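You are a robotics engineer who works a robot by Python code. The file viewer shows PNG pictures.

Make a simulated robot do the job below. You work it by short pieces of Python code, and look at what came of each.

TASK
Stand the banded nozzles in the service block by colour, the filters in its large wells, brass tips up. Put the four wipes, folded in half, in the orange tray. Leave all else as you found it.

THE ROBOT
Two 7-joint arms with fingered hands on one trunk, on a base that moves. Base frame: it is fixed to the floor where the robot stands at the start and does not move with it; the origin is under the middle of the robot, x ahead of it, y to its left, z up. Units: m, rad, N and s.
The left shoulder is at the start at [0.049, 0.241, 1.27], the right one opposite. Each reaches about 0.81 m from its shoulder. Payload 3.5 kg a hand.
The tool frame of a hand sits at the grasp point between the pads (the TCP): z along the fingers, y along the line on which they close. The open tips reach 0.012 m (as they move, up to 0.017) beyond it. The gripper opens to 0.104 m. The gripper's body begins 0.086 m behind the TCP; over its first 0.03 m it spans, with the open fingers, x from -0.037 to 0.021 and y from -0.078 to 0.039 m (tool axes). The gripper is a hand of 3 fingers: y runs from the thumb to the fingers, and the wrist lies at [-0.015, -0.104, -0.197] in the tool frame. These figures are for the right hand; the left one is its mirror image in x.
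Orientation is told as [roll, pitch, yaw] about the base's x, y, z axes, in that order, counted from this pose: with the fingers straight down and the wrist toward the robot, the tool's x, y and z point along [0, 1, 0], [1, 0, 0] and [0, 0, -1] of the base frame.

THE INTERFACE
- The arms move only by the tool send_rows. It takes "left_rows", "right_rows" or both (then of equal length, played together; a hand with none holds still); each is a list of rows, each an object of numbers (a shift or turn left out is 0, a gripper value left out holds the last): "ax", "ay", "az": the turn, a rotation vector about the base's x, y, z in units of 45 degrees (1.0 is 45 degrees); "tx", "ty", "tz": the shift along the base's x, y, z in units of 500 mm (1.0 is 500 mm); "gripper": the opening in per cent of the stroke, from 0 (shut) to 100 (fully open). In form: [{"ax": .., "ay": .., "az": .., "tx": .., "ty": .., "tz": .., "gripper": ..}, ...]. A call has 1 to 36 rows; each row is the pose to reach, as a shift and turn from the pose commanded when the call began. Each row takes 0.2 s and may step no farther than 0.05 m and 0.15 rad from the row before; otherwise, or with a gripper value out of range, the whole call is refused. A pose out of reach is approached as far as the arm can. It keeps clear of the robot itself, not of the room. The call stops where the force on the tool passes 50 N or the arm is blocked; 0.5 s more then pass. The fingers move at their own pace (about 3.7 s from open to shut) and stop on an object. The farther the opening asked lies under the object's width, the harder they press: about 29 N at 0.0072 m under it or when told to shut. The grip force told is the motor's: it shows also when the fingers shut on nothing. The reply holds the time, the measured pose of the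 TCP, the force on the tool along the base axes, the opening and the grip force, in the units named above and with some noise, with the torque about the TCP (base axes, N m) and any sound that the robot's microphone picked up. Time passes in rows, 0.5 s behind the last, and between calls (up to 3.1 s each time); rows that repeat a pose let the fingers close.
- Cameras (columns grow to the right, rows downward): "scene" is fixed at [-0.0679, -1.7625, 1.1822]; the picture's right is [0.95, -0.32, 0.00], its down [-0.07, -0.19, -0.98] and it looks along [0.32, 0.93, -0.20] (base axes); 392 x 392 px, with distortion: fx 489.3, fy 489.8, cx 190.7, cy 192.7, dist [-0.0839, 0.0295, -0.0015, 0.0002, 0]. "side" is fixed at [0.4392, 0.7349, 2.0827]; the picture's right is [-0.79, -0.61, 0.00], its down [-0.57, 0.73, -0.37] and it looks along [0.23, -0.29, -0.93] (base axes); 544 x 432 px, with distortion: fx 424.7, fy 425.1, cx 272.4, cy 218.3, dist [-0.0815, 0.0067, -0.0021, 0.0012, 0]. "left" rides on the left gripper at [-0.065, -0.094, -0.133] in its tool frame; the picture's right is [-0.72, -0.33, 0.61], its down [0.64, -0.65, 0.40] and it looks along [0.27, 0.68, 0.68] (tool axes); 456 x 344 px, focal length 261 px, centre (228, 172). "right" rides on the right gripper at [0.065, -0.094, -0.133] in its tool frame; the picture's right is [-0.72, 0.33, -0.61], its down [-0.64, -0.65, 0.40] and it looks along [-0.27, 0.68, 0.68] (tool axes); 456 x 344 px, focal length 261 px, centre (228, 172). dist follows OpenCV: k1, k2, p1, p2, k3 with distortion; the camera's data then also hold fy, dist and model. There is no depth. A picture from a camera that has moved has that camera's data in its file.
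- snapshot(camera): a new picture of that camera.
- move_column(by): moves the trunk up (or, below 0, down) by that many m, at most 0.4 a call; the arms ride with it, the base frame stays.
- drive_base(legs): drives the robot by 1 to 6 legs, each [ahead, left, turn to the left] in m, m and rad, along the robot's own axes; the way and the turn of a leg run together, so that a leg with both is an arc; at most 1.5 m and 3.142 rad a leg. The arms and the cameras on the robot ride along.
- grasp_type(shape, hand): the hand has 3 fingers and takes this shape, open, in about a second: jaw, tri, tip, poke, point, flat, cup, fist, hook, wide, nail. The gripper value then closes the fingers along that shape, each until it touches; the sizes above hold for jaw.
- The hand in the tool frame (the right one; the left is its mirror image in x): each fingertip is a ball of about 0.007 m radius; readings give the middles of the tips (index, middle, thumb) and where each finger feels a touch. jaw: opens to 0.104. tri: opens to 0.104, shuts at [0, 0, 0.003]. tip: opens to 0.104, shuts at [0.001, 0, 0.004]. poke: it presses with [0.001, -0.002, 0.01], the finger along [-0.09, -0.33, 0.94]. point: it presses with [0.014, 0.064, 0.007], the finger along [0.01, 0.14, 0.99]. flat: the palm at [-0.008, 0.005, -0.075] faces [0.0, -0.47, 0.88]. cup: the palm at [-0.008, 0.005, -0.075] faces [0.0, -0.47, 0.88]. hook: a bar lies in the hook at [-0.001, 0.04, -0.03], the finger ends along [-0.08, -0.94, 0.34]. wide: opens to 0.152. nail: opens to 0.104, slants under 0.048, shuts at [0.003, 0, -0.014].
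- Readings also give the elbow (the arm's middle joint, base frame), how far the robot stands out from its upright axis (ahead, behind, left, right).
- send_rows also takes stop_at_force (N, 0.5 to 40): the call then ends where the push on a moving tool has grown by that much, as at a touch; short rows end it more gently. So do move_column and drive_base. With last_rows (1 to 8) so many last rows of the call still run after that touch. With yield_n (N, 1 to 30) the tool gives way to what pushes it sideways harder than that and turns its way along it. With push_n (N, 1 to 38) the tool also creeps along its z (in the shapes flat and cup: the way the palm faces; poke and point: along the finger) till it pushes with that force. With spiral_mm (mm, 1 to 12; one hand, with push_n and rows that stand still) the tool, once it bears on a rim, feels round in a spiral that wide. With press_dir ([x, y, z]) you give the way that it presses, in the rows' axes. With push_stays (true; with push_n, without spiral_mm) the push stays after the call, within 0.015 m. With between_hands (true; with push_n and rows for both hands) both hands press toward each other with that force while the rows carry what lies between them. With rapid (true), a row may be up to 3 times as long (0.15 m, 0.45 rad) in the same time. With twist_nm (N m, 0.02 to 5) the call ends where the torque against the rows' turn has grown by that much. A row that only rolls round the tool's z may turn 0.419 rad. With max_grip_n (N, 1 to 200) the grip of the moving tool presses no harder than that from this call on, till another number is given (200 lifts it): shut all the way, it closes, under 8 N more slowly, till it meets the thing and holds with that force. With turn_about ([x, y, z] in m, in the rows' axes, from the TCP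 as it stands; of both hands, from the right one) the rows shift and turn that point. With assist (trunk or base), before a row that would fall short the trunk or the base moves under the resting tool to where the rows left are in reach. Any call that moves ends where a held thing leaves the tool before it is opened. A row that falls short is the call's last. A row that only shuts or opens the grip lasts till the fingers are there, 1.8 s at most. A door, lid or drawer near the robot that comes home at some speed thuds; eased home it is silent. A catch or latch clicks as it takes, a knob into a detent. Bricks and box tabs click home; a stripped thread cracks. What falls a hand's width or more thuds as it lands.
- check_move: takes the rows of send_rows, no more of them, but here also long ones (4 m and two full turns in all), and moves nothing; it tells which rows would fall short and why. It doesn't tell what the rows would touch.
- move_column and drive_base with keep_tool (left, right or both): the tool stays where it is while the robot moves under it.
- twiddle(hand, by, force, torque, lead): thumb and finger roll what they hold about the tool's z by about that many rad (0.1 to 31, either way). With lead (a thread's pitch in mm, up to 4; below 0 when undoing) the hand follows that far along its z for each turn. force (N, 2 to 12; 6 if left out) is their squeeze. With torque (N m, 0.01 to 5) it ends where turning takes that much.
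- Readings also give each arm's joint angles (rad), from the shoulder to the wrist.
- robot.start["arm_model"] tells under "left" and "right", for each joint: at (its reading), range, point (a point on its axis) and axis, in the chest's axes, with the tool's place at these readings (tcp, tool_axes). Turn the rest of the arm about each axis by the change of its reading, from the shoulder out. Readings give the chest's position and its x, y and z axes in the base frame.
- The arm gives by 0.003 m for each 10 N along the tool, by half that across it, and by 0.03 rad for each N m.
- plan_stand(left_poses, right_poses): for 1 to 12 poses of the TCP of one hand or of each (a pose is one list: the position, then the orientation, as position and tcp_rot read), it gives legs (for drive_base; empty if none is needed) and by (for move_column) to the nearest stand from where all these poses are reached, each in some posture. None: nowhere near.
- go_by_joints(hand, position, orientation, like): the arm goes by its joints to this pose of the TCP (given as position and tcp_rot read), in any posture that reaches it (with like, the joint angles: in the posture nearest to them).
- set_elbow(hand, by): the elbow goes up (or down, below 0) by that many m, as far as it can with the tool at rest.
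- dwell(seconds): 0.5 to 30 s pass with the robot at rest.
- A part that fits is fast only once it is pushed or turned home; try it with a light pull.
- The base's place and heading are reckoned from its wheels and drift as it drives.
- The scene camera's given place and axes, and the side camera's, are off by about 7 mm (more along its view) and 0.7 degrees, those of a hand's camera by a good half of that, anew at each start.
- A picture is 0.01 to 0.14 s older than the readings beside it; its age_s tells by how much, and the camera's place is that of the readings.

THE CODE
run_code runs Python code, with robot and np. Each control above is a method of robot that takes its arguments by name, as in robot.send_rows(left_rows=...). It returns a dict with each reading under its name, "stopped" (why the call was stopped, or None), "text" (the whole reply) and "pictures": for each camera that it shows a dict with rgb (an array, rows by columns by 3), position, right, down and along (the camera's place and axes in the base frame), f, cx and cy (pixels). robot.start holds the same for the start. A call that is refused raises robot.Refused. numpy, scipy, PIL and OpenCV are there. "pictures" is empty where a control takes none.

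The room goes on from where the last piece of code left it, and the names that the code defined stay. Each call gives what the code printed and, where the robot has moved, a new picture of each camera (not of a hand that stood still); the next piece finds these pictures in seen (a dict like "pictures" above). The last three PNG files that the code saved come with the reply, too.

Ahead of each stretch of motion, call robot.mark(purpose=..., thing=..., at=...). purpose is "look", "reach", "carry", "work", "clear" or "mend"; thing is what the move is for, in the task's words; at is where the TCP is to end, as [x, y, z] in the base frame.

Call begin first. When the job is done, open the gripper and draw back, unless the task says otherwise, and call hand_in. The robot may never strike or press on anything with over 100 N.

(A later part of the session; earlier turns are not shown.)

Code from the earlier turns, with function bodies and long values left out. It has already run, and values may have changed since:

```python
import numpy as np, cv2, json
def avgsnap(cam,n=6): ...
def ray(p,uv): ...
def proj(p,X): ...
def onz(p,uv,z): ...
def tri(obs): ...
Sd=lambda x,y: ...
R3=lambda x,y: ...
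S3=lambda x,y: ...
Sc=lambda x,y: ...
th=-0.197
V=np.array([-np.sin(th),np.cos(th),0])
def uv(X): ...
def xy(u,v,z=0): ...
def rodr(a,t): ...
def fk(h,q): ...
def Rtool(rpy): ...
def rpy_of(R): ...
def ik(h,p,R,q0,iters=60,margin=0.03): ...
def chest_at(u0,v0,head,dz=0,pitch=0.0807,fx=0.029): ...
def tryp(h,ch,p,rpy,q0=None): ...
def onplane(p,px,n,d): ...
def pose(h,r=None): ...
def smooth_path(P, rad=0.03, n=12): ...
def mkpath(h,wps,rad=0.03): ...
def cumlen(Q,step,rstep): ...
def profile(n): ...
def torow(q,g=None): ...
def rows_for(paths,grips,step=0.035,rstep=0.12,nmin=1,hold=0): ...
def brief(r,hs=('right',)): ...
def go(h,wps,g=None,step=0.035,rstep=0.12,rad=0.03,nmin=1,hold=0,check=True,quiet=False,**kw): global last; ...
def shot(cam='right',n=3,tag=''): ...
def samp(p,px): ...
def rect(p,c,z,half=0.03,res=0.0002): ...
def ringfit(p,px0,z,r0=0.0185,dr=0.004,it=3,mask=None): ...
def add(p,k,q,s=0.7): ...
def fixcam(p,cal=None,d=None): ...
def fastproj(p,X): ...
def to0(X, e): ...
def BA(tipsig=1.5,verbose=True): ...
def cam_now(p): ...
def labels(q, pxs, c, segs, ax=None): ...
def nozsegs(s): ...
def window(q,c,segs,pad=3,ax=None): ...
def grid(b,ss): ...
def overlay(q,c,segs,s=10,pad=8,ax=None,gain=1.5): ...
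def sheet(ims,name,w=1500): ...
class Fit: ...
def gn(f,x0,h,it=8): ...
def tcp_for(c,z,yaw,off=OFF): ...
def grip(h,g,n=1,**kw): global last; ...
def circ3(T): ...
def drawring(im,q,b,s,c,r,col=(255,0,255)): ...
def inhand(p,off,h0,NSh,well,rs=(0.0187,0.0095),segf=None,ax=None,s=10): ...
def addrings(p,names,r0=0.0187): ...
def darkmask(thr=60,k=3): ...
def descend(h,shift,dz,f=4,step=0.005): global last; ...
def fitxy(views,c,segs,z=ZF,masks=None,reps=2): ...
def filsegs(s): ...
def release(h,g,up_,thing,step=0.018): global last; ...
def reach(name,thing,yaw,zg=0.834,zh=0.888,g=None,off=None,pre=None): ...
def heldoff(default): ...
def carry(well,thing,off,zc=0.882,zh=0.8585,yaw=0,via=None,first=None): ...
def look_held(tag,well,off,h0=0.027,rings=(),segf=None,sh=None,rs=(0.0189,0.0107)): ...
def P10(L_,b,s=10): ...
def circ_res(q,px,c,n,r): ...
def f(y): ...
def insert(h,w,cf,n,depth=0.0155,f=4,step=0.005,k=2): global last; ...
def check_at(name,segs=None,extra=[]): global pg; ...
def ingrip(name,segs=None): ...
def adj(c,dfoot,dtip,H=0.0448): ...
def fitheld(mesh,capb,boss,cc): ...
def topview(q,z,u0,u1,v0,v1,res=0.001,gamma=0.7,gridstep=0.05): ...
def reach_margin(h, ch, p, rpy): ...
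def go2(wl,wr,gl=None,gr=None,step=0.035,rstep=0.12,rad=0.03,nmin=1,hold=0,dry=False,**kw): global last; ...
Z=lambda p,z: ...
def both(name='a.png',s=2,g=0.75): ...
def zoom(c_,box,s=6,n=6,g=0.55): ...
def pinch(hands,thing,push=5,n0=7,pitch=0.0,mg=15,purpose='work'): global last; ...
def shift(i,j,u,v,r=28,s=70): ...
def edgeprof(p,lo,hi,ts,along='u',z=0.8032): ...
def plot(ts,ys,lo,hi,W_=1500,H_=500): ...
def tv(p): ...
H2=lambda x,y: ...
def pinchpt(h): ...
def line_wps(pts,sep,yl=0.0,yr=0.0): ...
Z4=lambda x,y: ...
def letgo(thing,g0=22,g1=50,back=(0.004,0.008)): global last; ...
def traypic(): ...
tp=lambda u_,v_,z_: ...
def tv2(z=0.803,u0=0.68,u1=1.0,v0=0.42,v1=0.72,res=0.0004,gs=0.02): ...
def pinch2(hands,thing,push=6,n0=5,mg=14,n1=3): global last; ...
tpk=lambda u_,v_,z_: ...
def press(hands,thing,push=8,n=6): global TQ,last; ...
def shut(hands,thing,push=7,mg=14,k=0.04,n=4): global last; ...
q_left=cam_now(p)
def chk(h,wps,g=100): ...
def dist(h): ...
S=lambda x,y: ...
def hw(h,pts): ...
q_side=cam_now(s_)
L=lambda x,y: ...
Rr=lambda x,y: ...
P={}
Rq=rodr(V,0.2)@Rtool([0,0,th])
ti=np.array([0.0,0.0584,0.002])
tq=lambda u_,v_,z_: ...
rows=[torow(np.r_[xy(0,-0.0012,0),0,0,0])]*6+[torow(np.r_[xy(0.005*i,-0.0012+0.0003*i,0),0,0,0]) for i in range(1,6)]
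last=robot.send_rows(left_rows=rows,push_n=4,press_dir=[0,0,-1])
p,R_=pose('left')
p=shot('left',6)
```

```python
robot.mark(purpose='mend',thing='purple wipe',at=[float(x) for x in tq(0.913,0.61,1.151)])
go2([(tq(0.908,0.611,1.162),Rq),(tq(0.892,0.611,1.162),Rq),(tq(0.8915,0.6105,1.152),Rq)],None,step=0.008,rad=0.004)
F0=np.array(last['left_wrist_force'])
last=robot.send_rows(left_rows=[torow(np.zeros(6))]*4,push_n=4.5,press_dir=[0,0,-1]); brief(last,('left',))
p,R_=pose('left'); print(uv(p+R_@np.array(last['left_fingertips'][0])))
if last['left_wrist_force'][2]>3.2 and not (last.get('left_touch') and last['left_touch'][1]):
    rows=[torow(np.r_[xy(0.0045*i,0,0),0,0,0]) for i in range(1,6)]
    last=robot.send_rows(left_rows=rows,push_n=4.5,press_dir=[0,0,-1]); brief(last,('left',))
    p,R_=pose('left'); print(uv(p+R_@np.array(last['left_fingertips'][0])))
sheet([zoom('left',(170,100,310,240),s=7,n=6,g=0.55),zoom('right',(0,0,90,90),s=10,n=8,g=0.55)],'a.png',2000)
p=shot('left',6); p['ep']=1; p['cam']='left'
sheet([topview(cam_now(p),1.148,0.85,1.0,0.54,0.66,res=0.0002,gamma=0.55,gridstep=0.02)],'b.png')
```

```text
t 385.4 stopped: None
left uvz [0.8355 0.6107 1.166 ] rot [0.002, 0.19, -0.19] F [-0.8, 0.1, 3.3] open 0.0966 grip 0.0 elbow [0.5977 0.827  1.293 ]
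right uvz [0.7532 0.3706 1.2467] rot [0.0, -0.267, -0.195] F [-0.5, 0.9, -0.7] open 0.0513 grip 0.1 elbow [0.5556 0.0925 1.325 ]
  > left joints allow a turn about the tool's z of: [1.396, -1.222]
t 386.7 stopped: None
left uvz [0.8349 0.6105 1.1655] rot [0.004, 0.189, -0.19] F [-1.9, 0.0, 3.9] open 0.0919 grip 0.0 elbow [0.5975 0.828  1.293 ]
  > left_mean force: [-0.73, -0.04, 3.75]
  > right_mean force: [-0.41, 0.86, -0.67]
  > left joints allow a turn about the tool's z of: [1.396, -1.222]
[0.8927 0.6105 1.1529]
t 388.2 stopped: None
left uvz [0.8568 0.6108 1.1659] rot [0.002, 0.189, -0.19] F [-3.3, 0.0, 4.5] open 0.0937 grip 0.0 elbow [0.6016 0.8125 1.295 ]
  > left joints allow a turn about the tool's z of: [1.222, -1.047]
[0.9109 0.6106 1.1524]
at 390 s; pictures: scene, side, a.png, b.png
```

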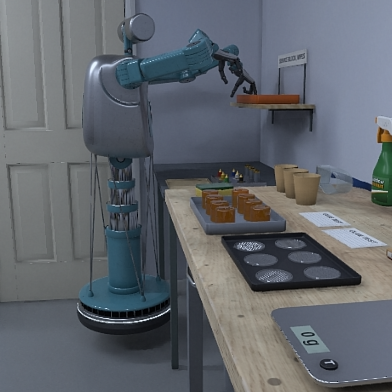

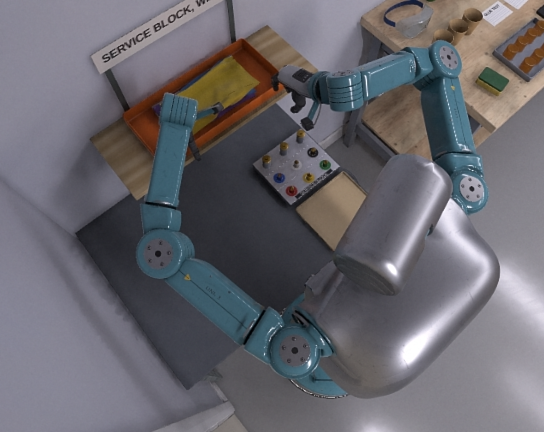

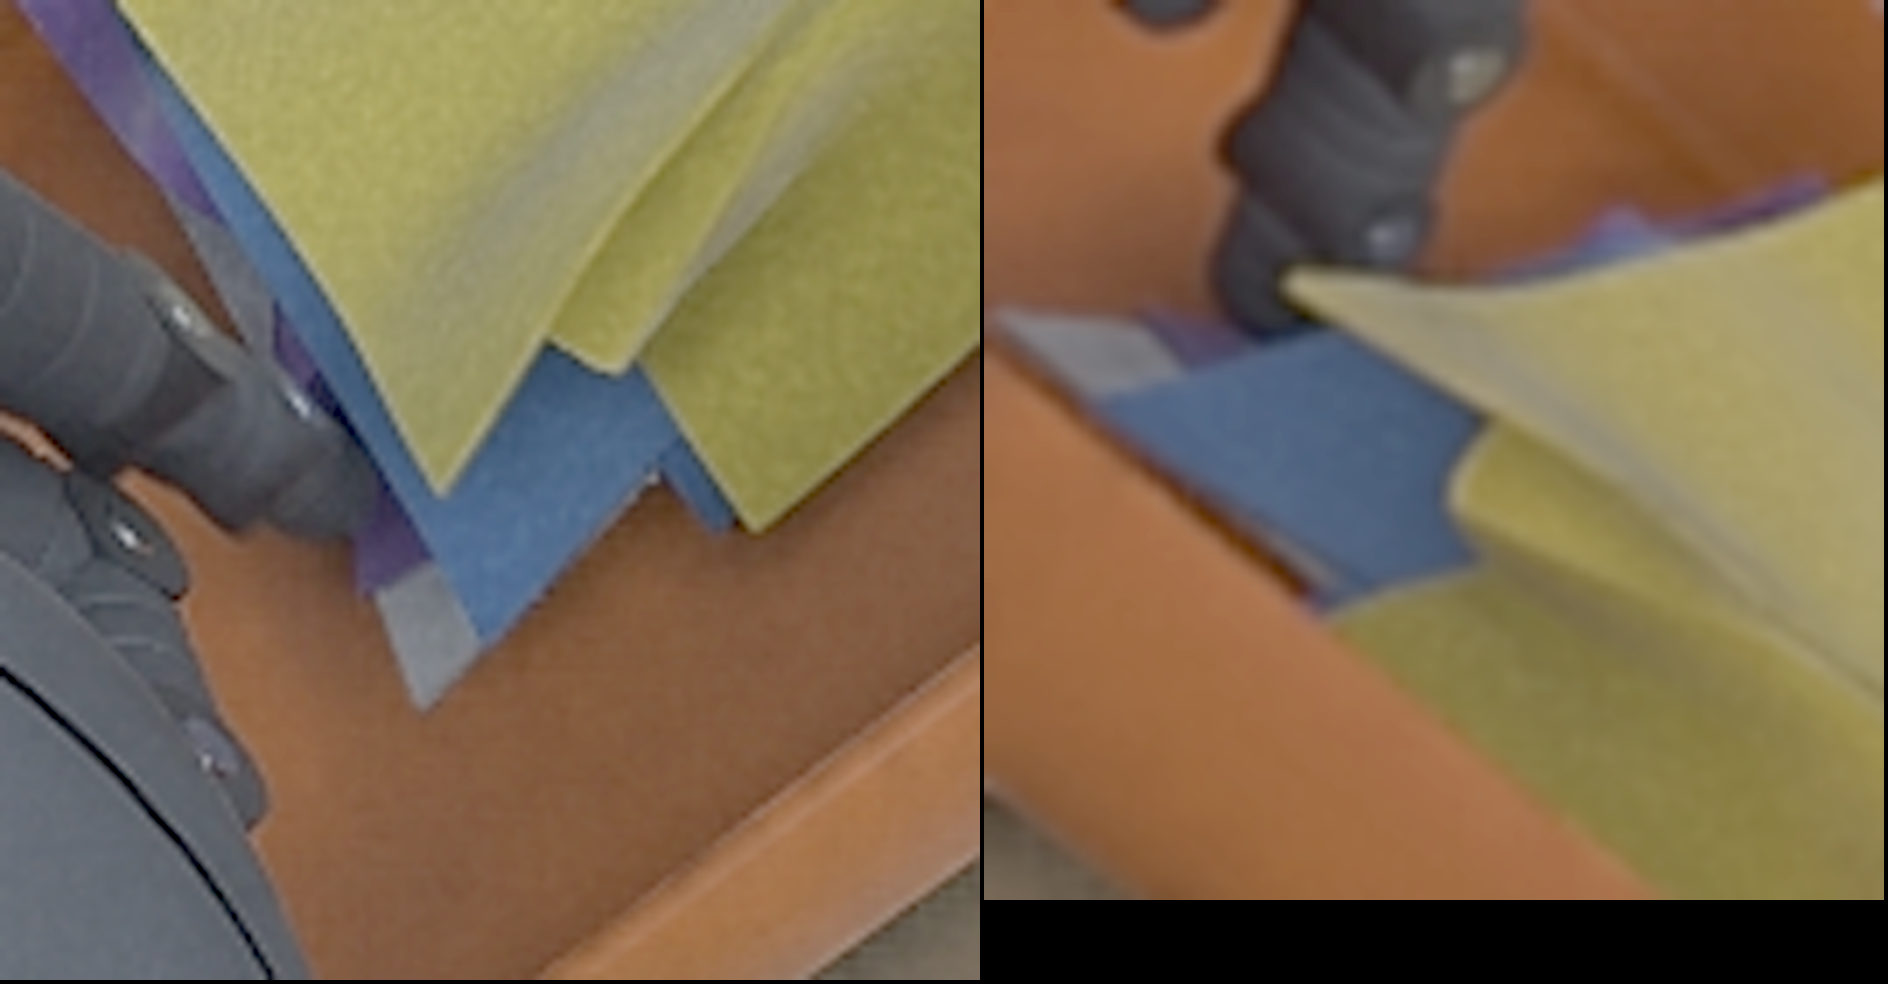

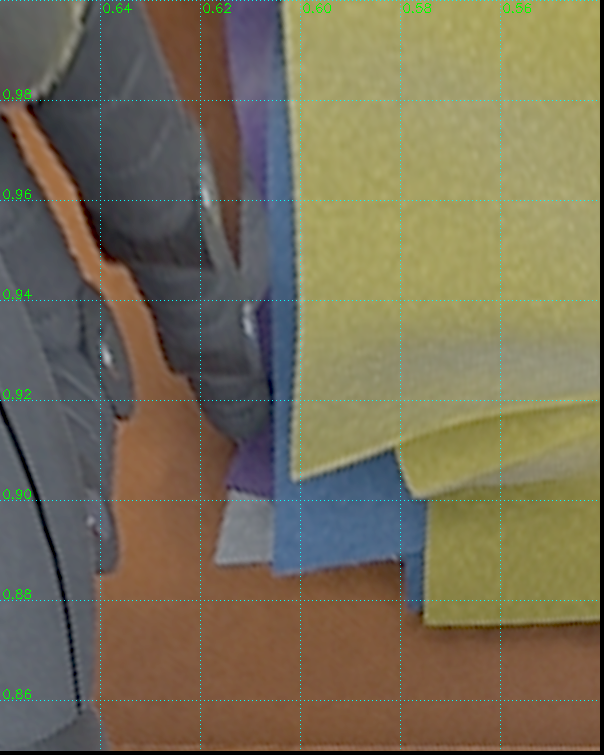

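```python
robot.mark(purpose='clear',thing='wipes',at=[float(x) for x in xy(0.70,0.60,1.26)])
pl=pose('left')[0]
wl=[(pl+xy(0,0.003,0.06),Rq),(xy(0.78,0.61,1.255),[0,-0.05,th]),(xy(0.70,0.60,1.262),[0,-0.25,th])]
wr=[(xy(0.70,0.37,1.26),[0,-0.25,th])]
go2(wl,wr,gl=100,gr=100,step=0.022,rad=0.025)
traypic()
p=shot('left',8); p['ep']=1; p['cam']='left'
s_=avgsnap('side',12); s_['cam']='side'; s_['ep']=0; q_side=cam_now(s_)
sheet([topview(q_side,1.15,0.85,1.03,0.54,0.66,res=0.0002,gamma=0.7,gridstep=0.02),zoom('right',(0,220,230,344),s=5,n=8,g=0.7)],'c.png',1900)
```

```text
t 392.5 stopped: None
left uvz [0.7015 0.6002 1.26  ] rot [-0.002, -0.248, -0.197] F [1.3, 1.1, 0.2] open 0.0969 grip 0.0 elbow [0.5579 0.8884 1.361 ]
right uvz [0.7007 0.3693 1.2599] rot [-0.005, -0.25, -0.202] F [0.0, 0.7, -0.7] open 0.0911 grip 0.1 elbow [0.5482 0.089  1.342 ]
  > left joints allow a turn about the tool's z of: [4.014, -2.269]
  > right joints allow a turn about the tool's z of: [2.269, -4.014]
at 395 s; pictures: scene, right, left, side, a.png, b.png, c.png
```

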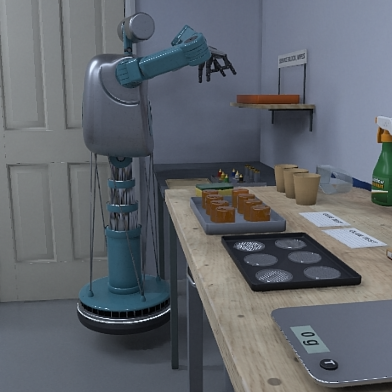

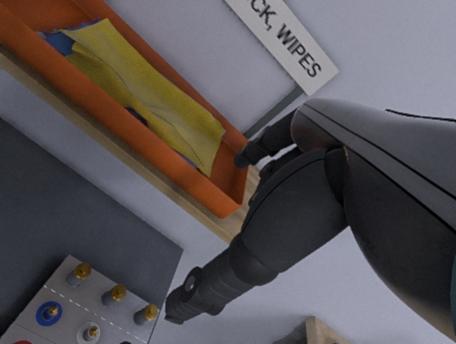

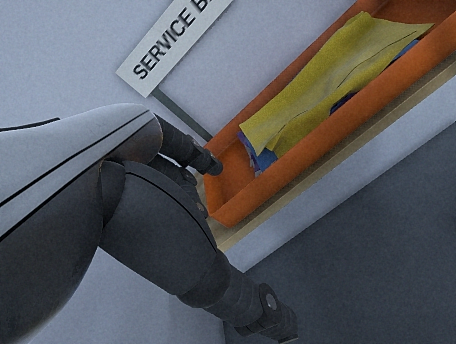

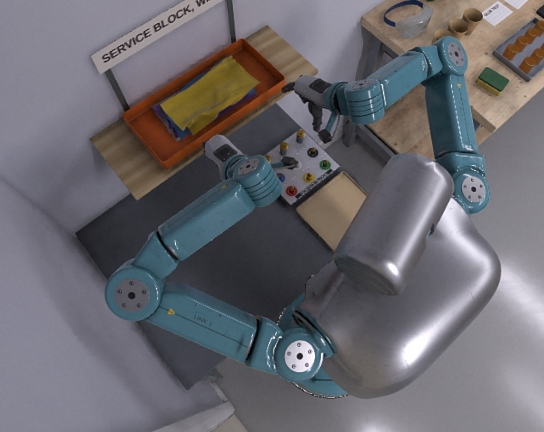

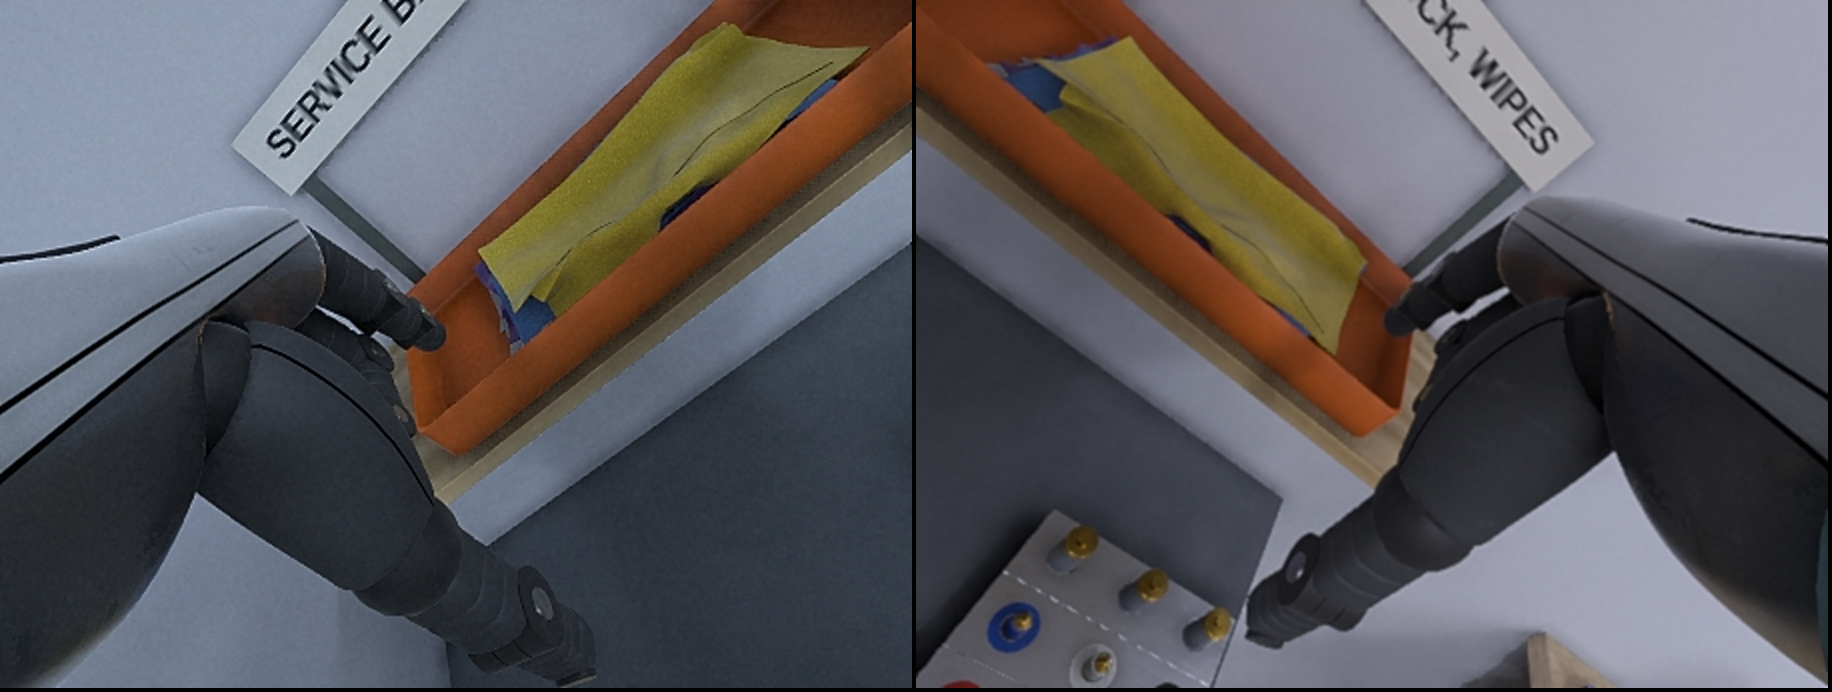

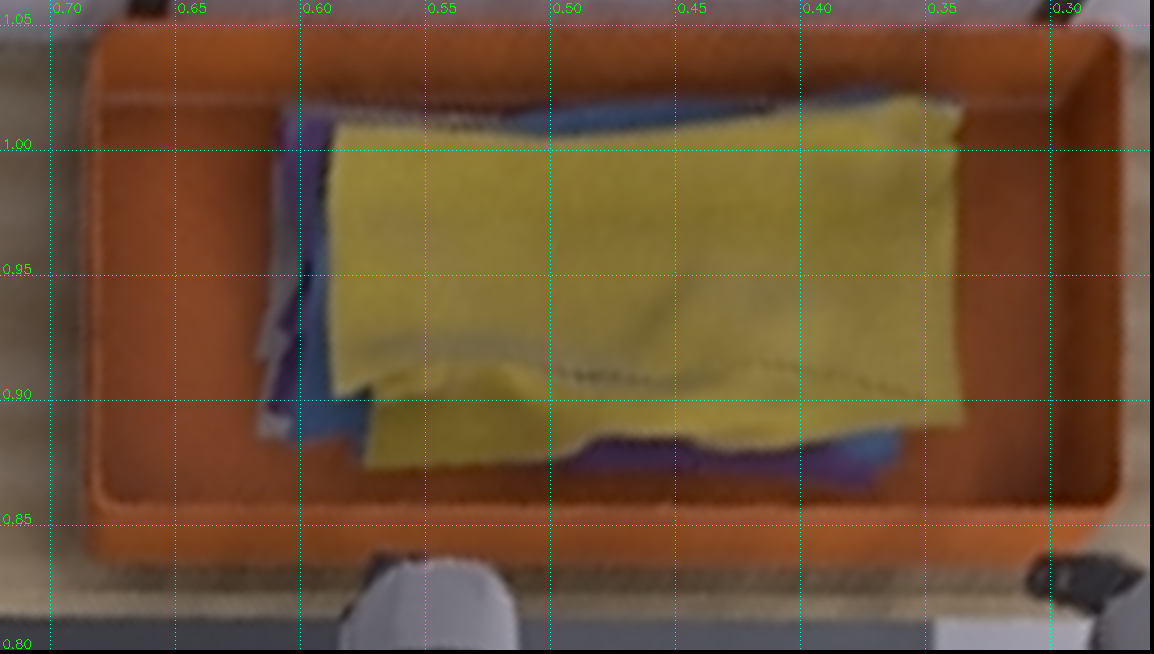

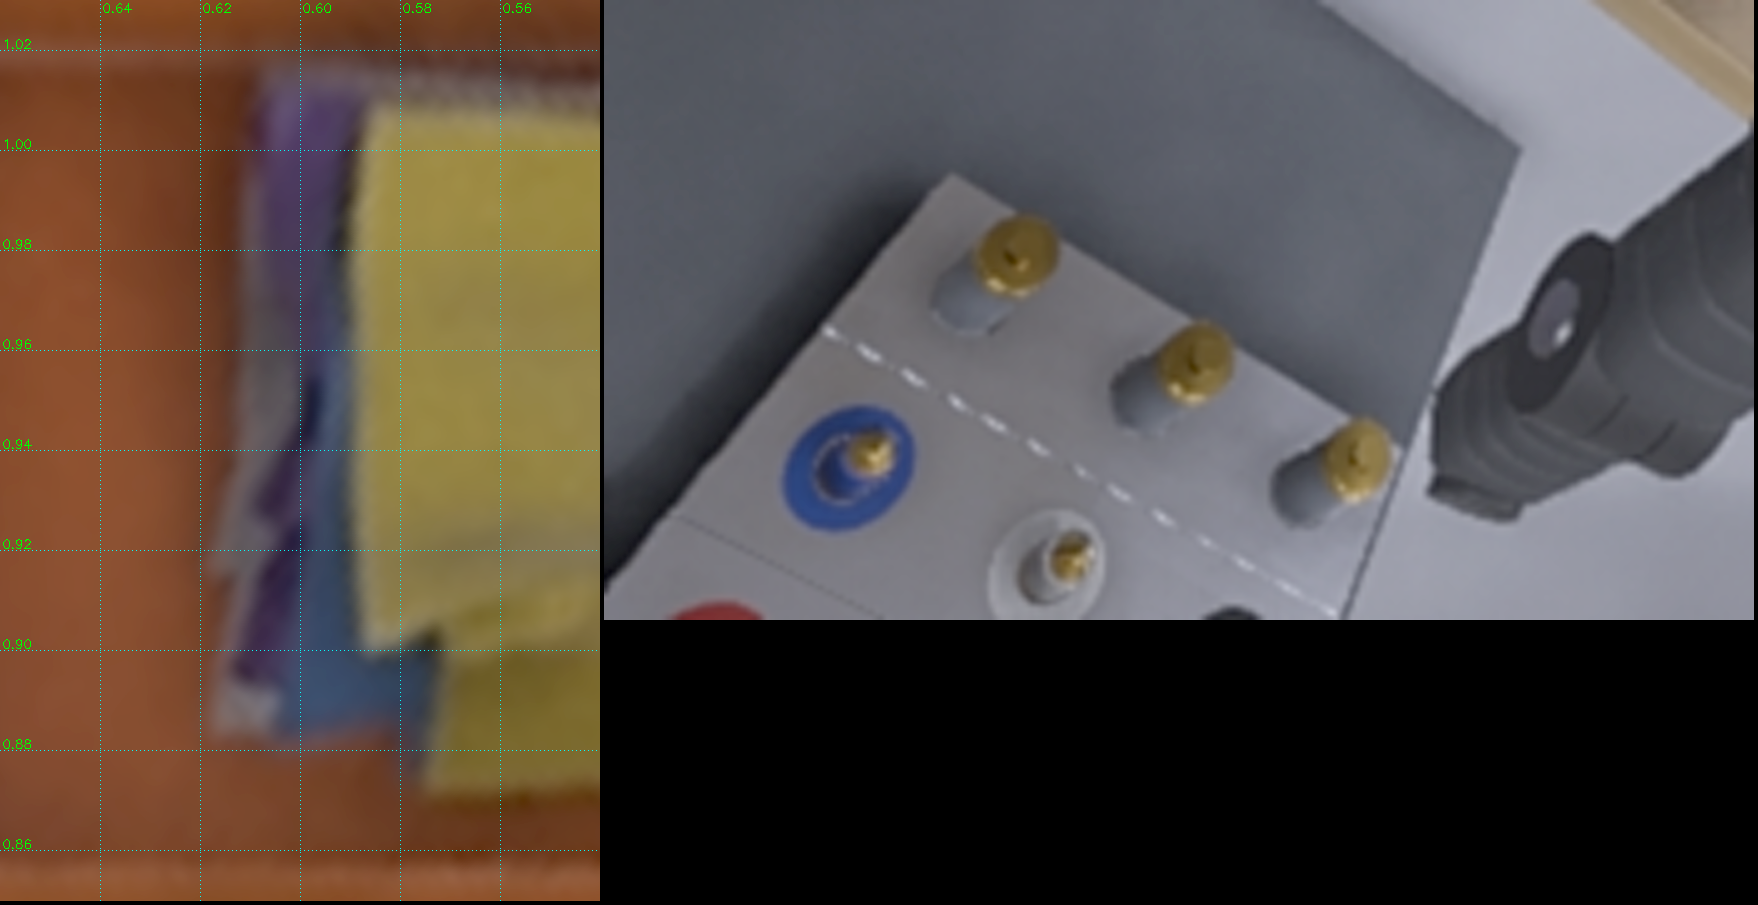

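Request:
hand_in()

```text
Handed in.
```

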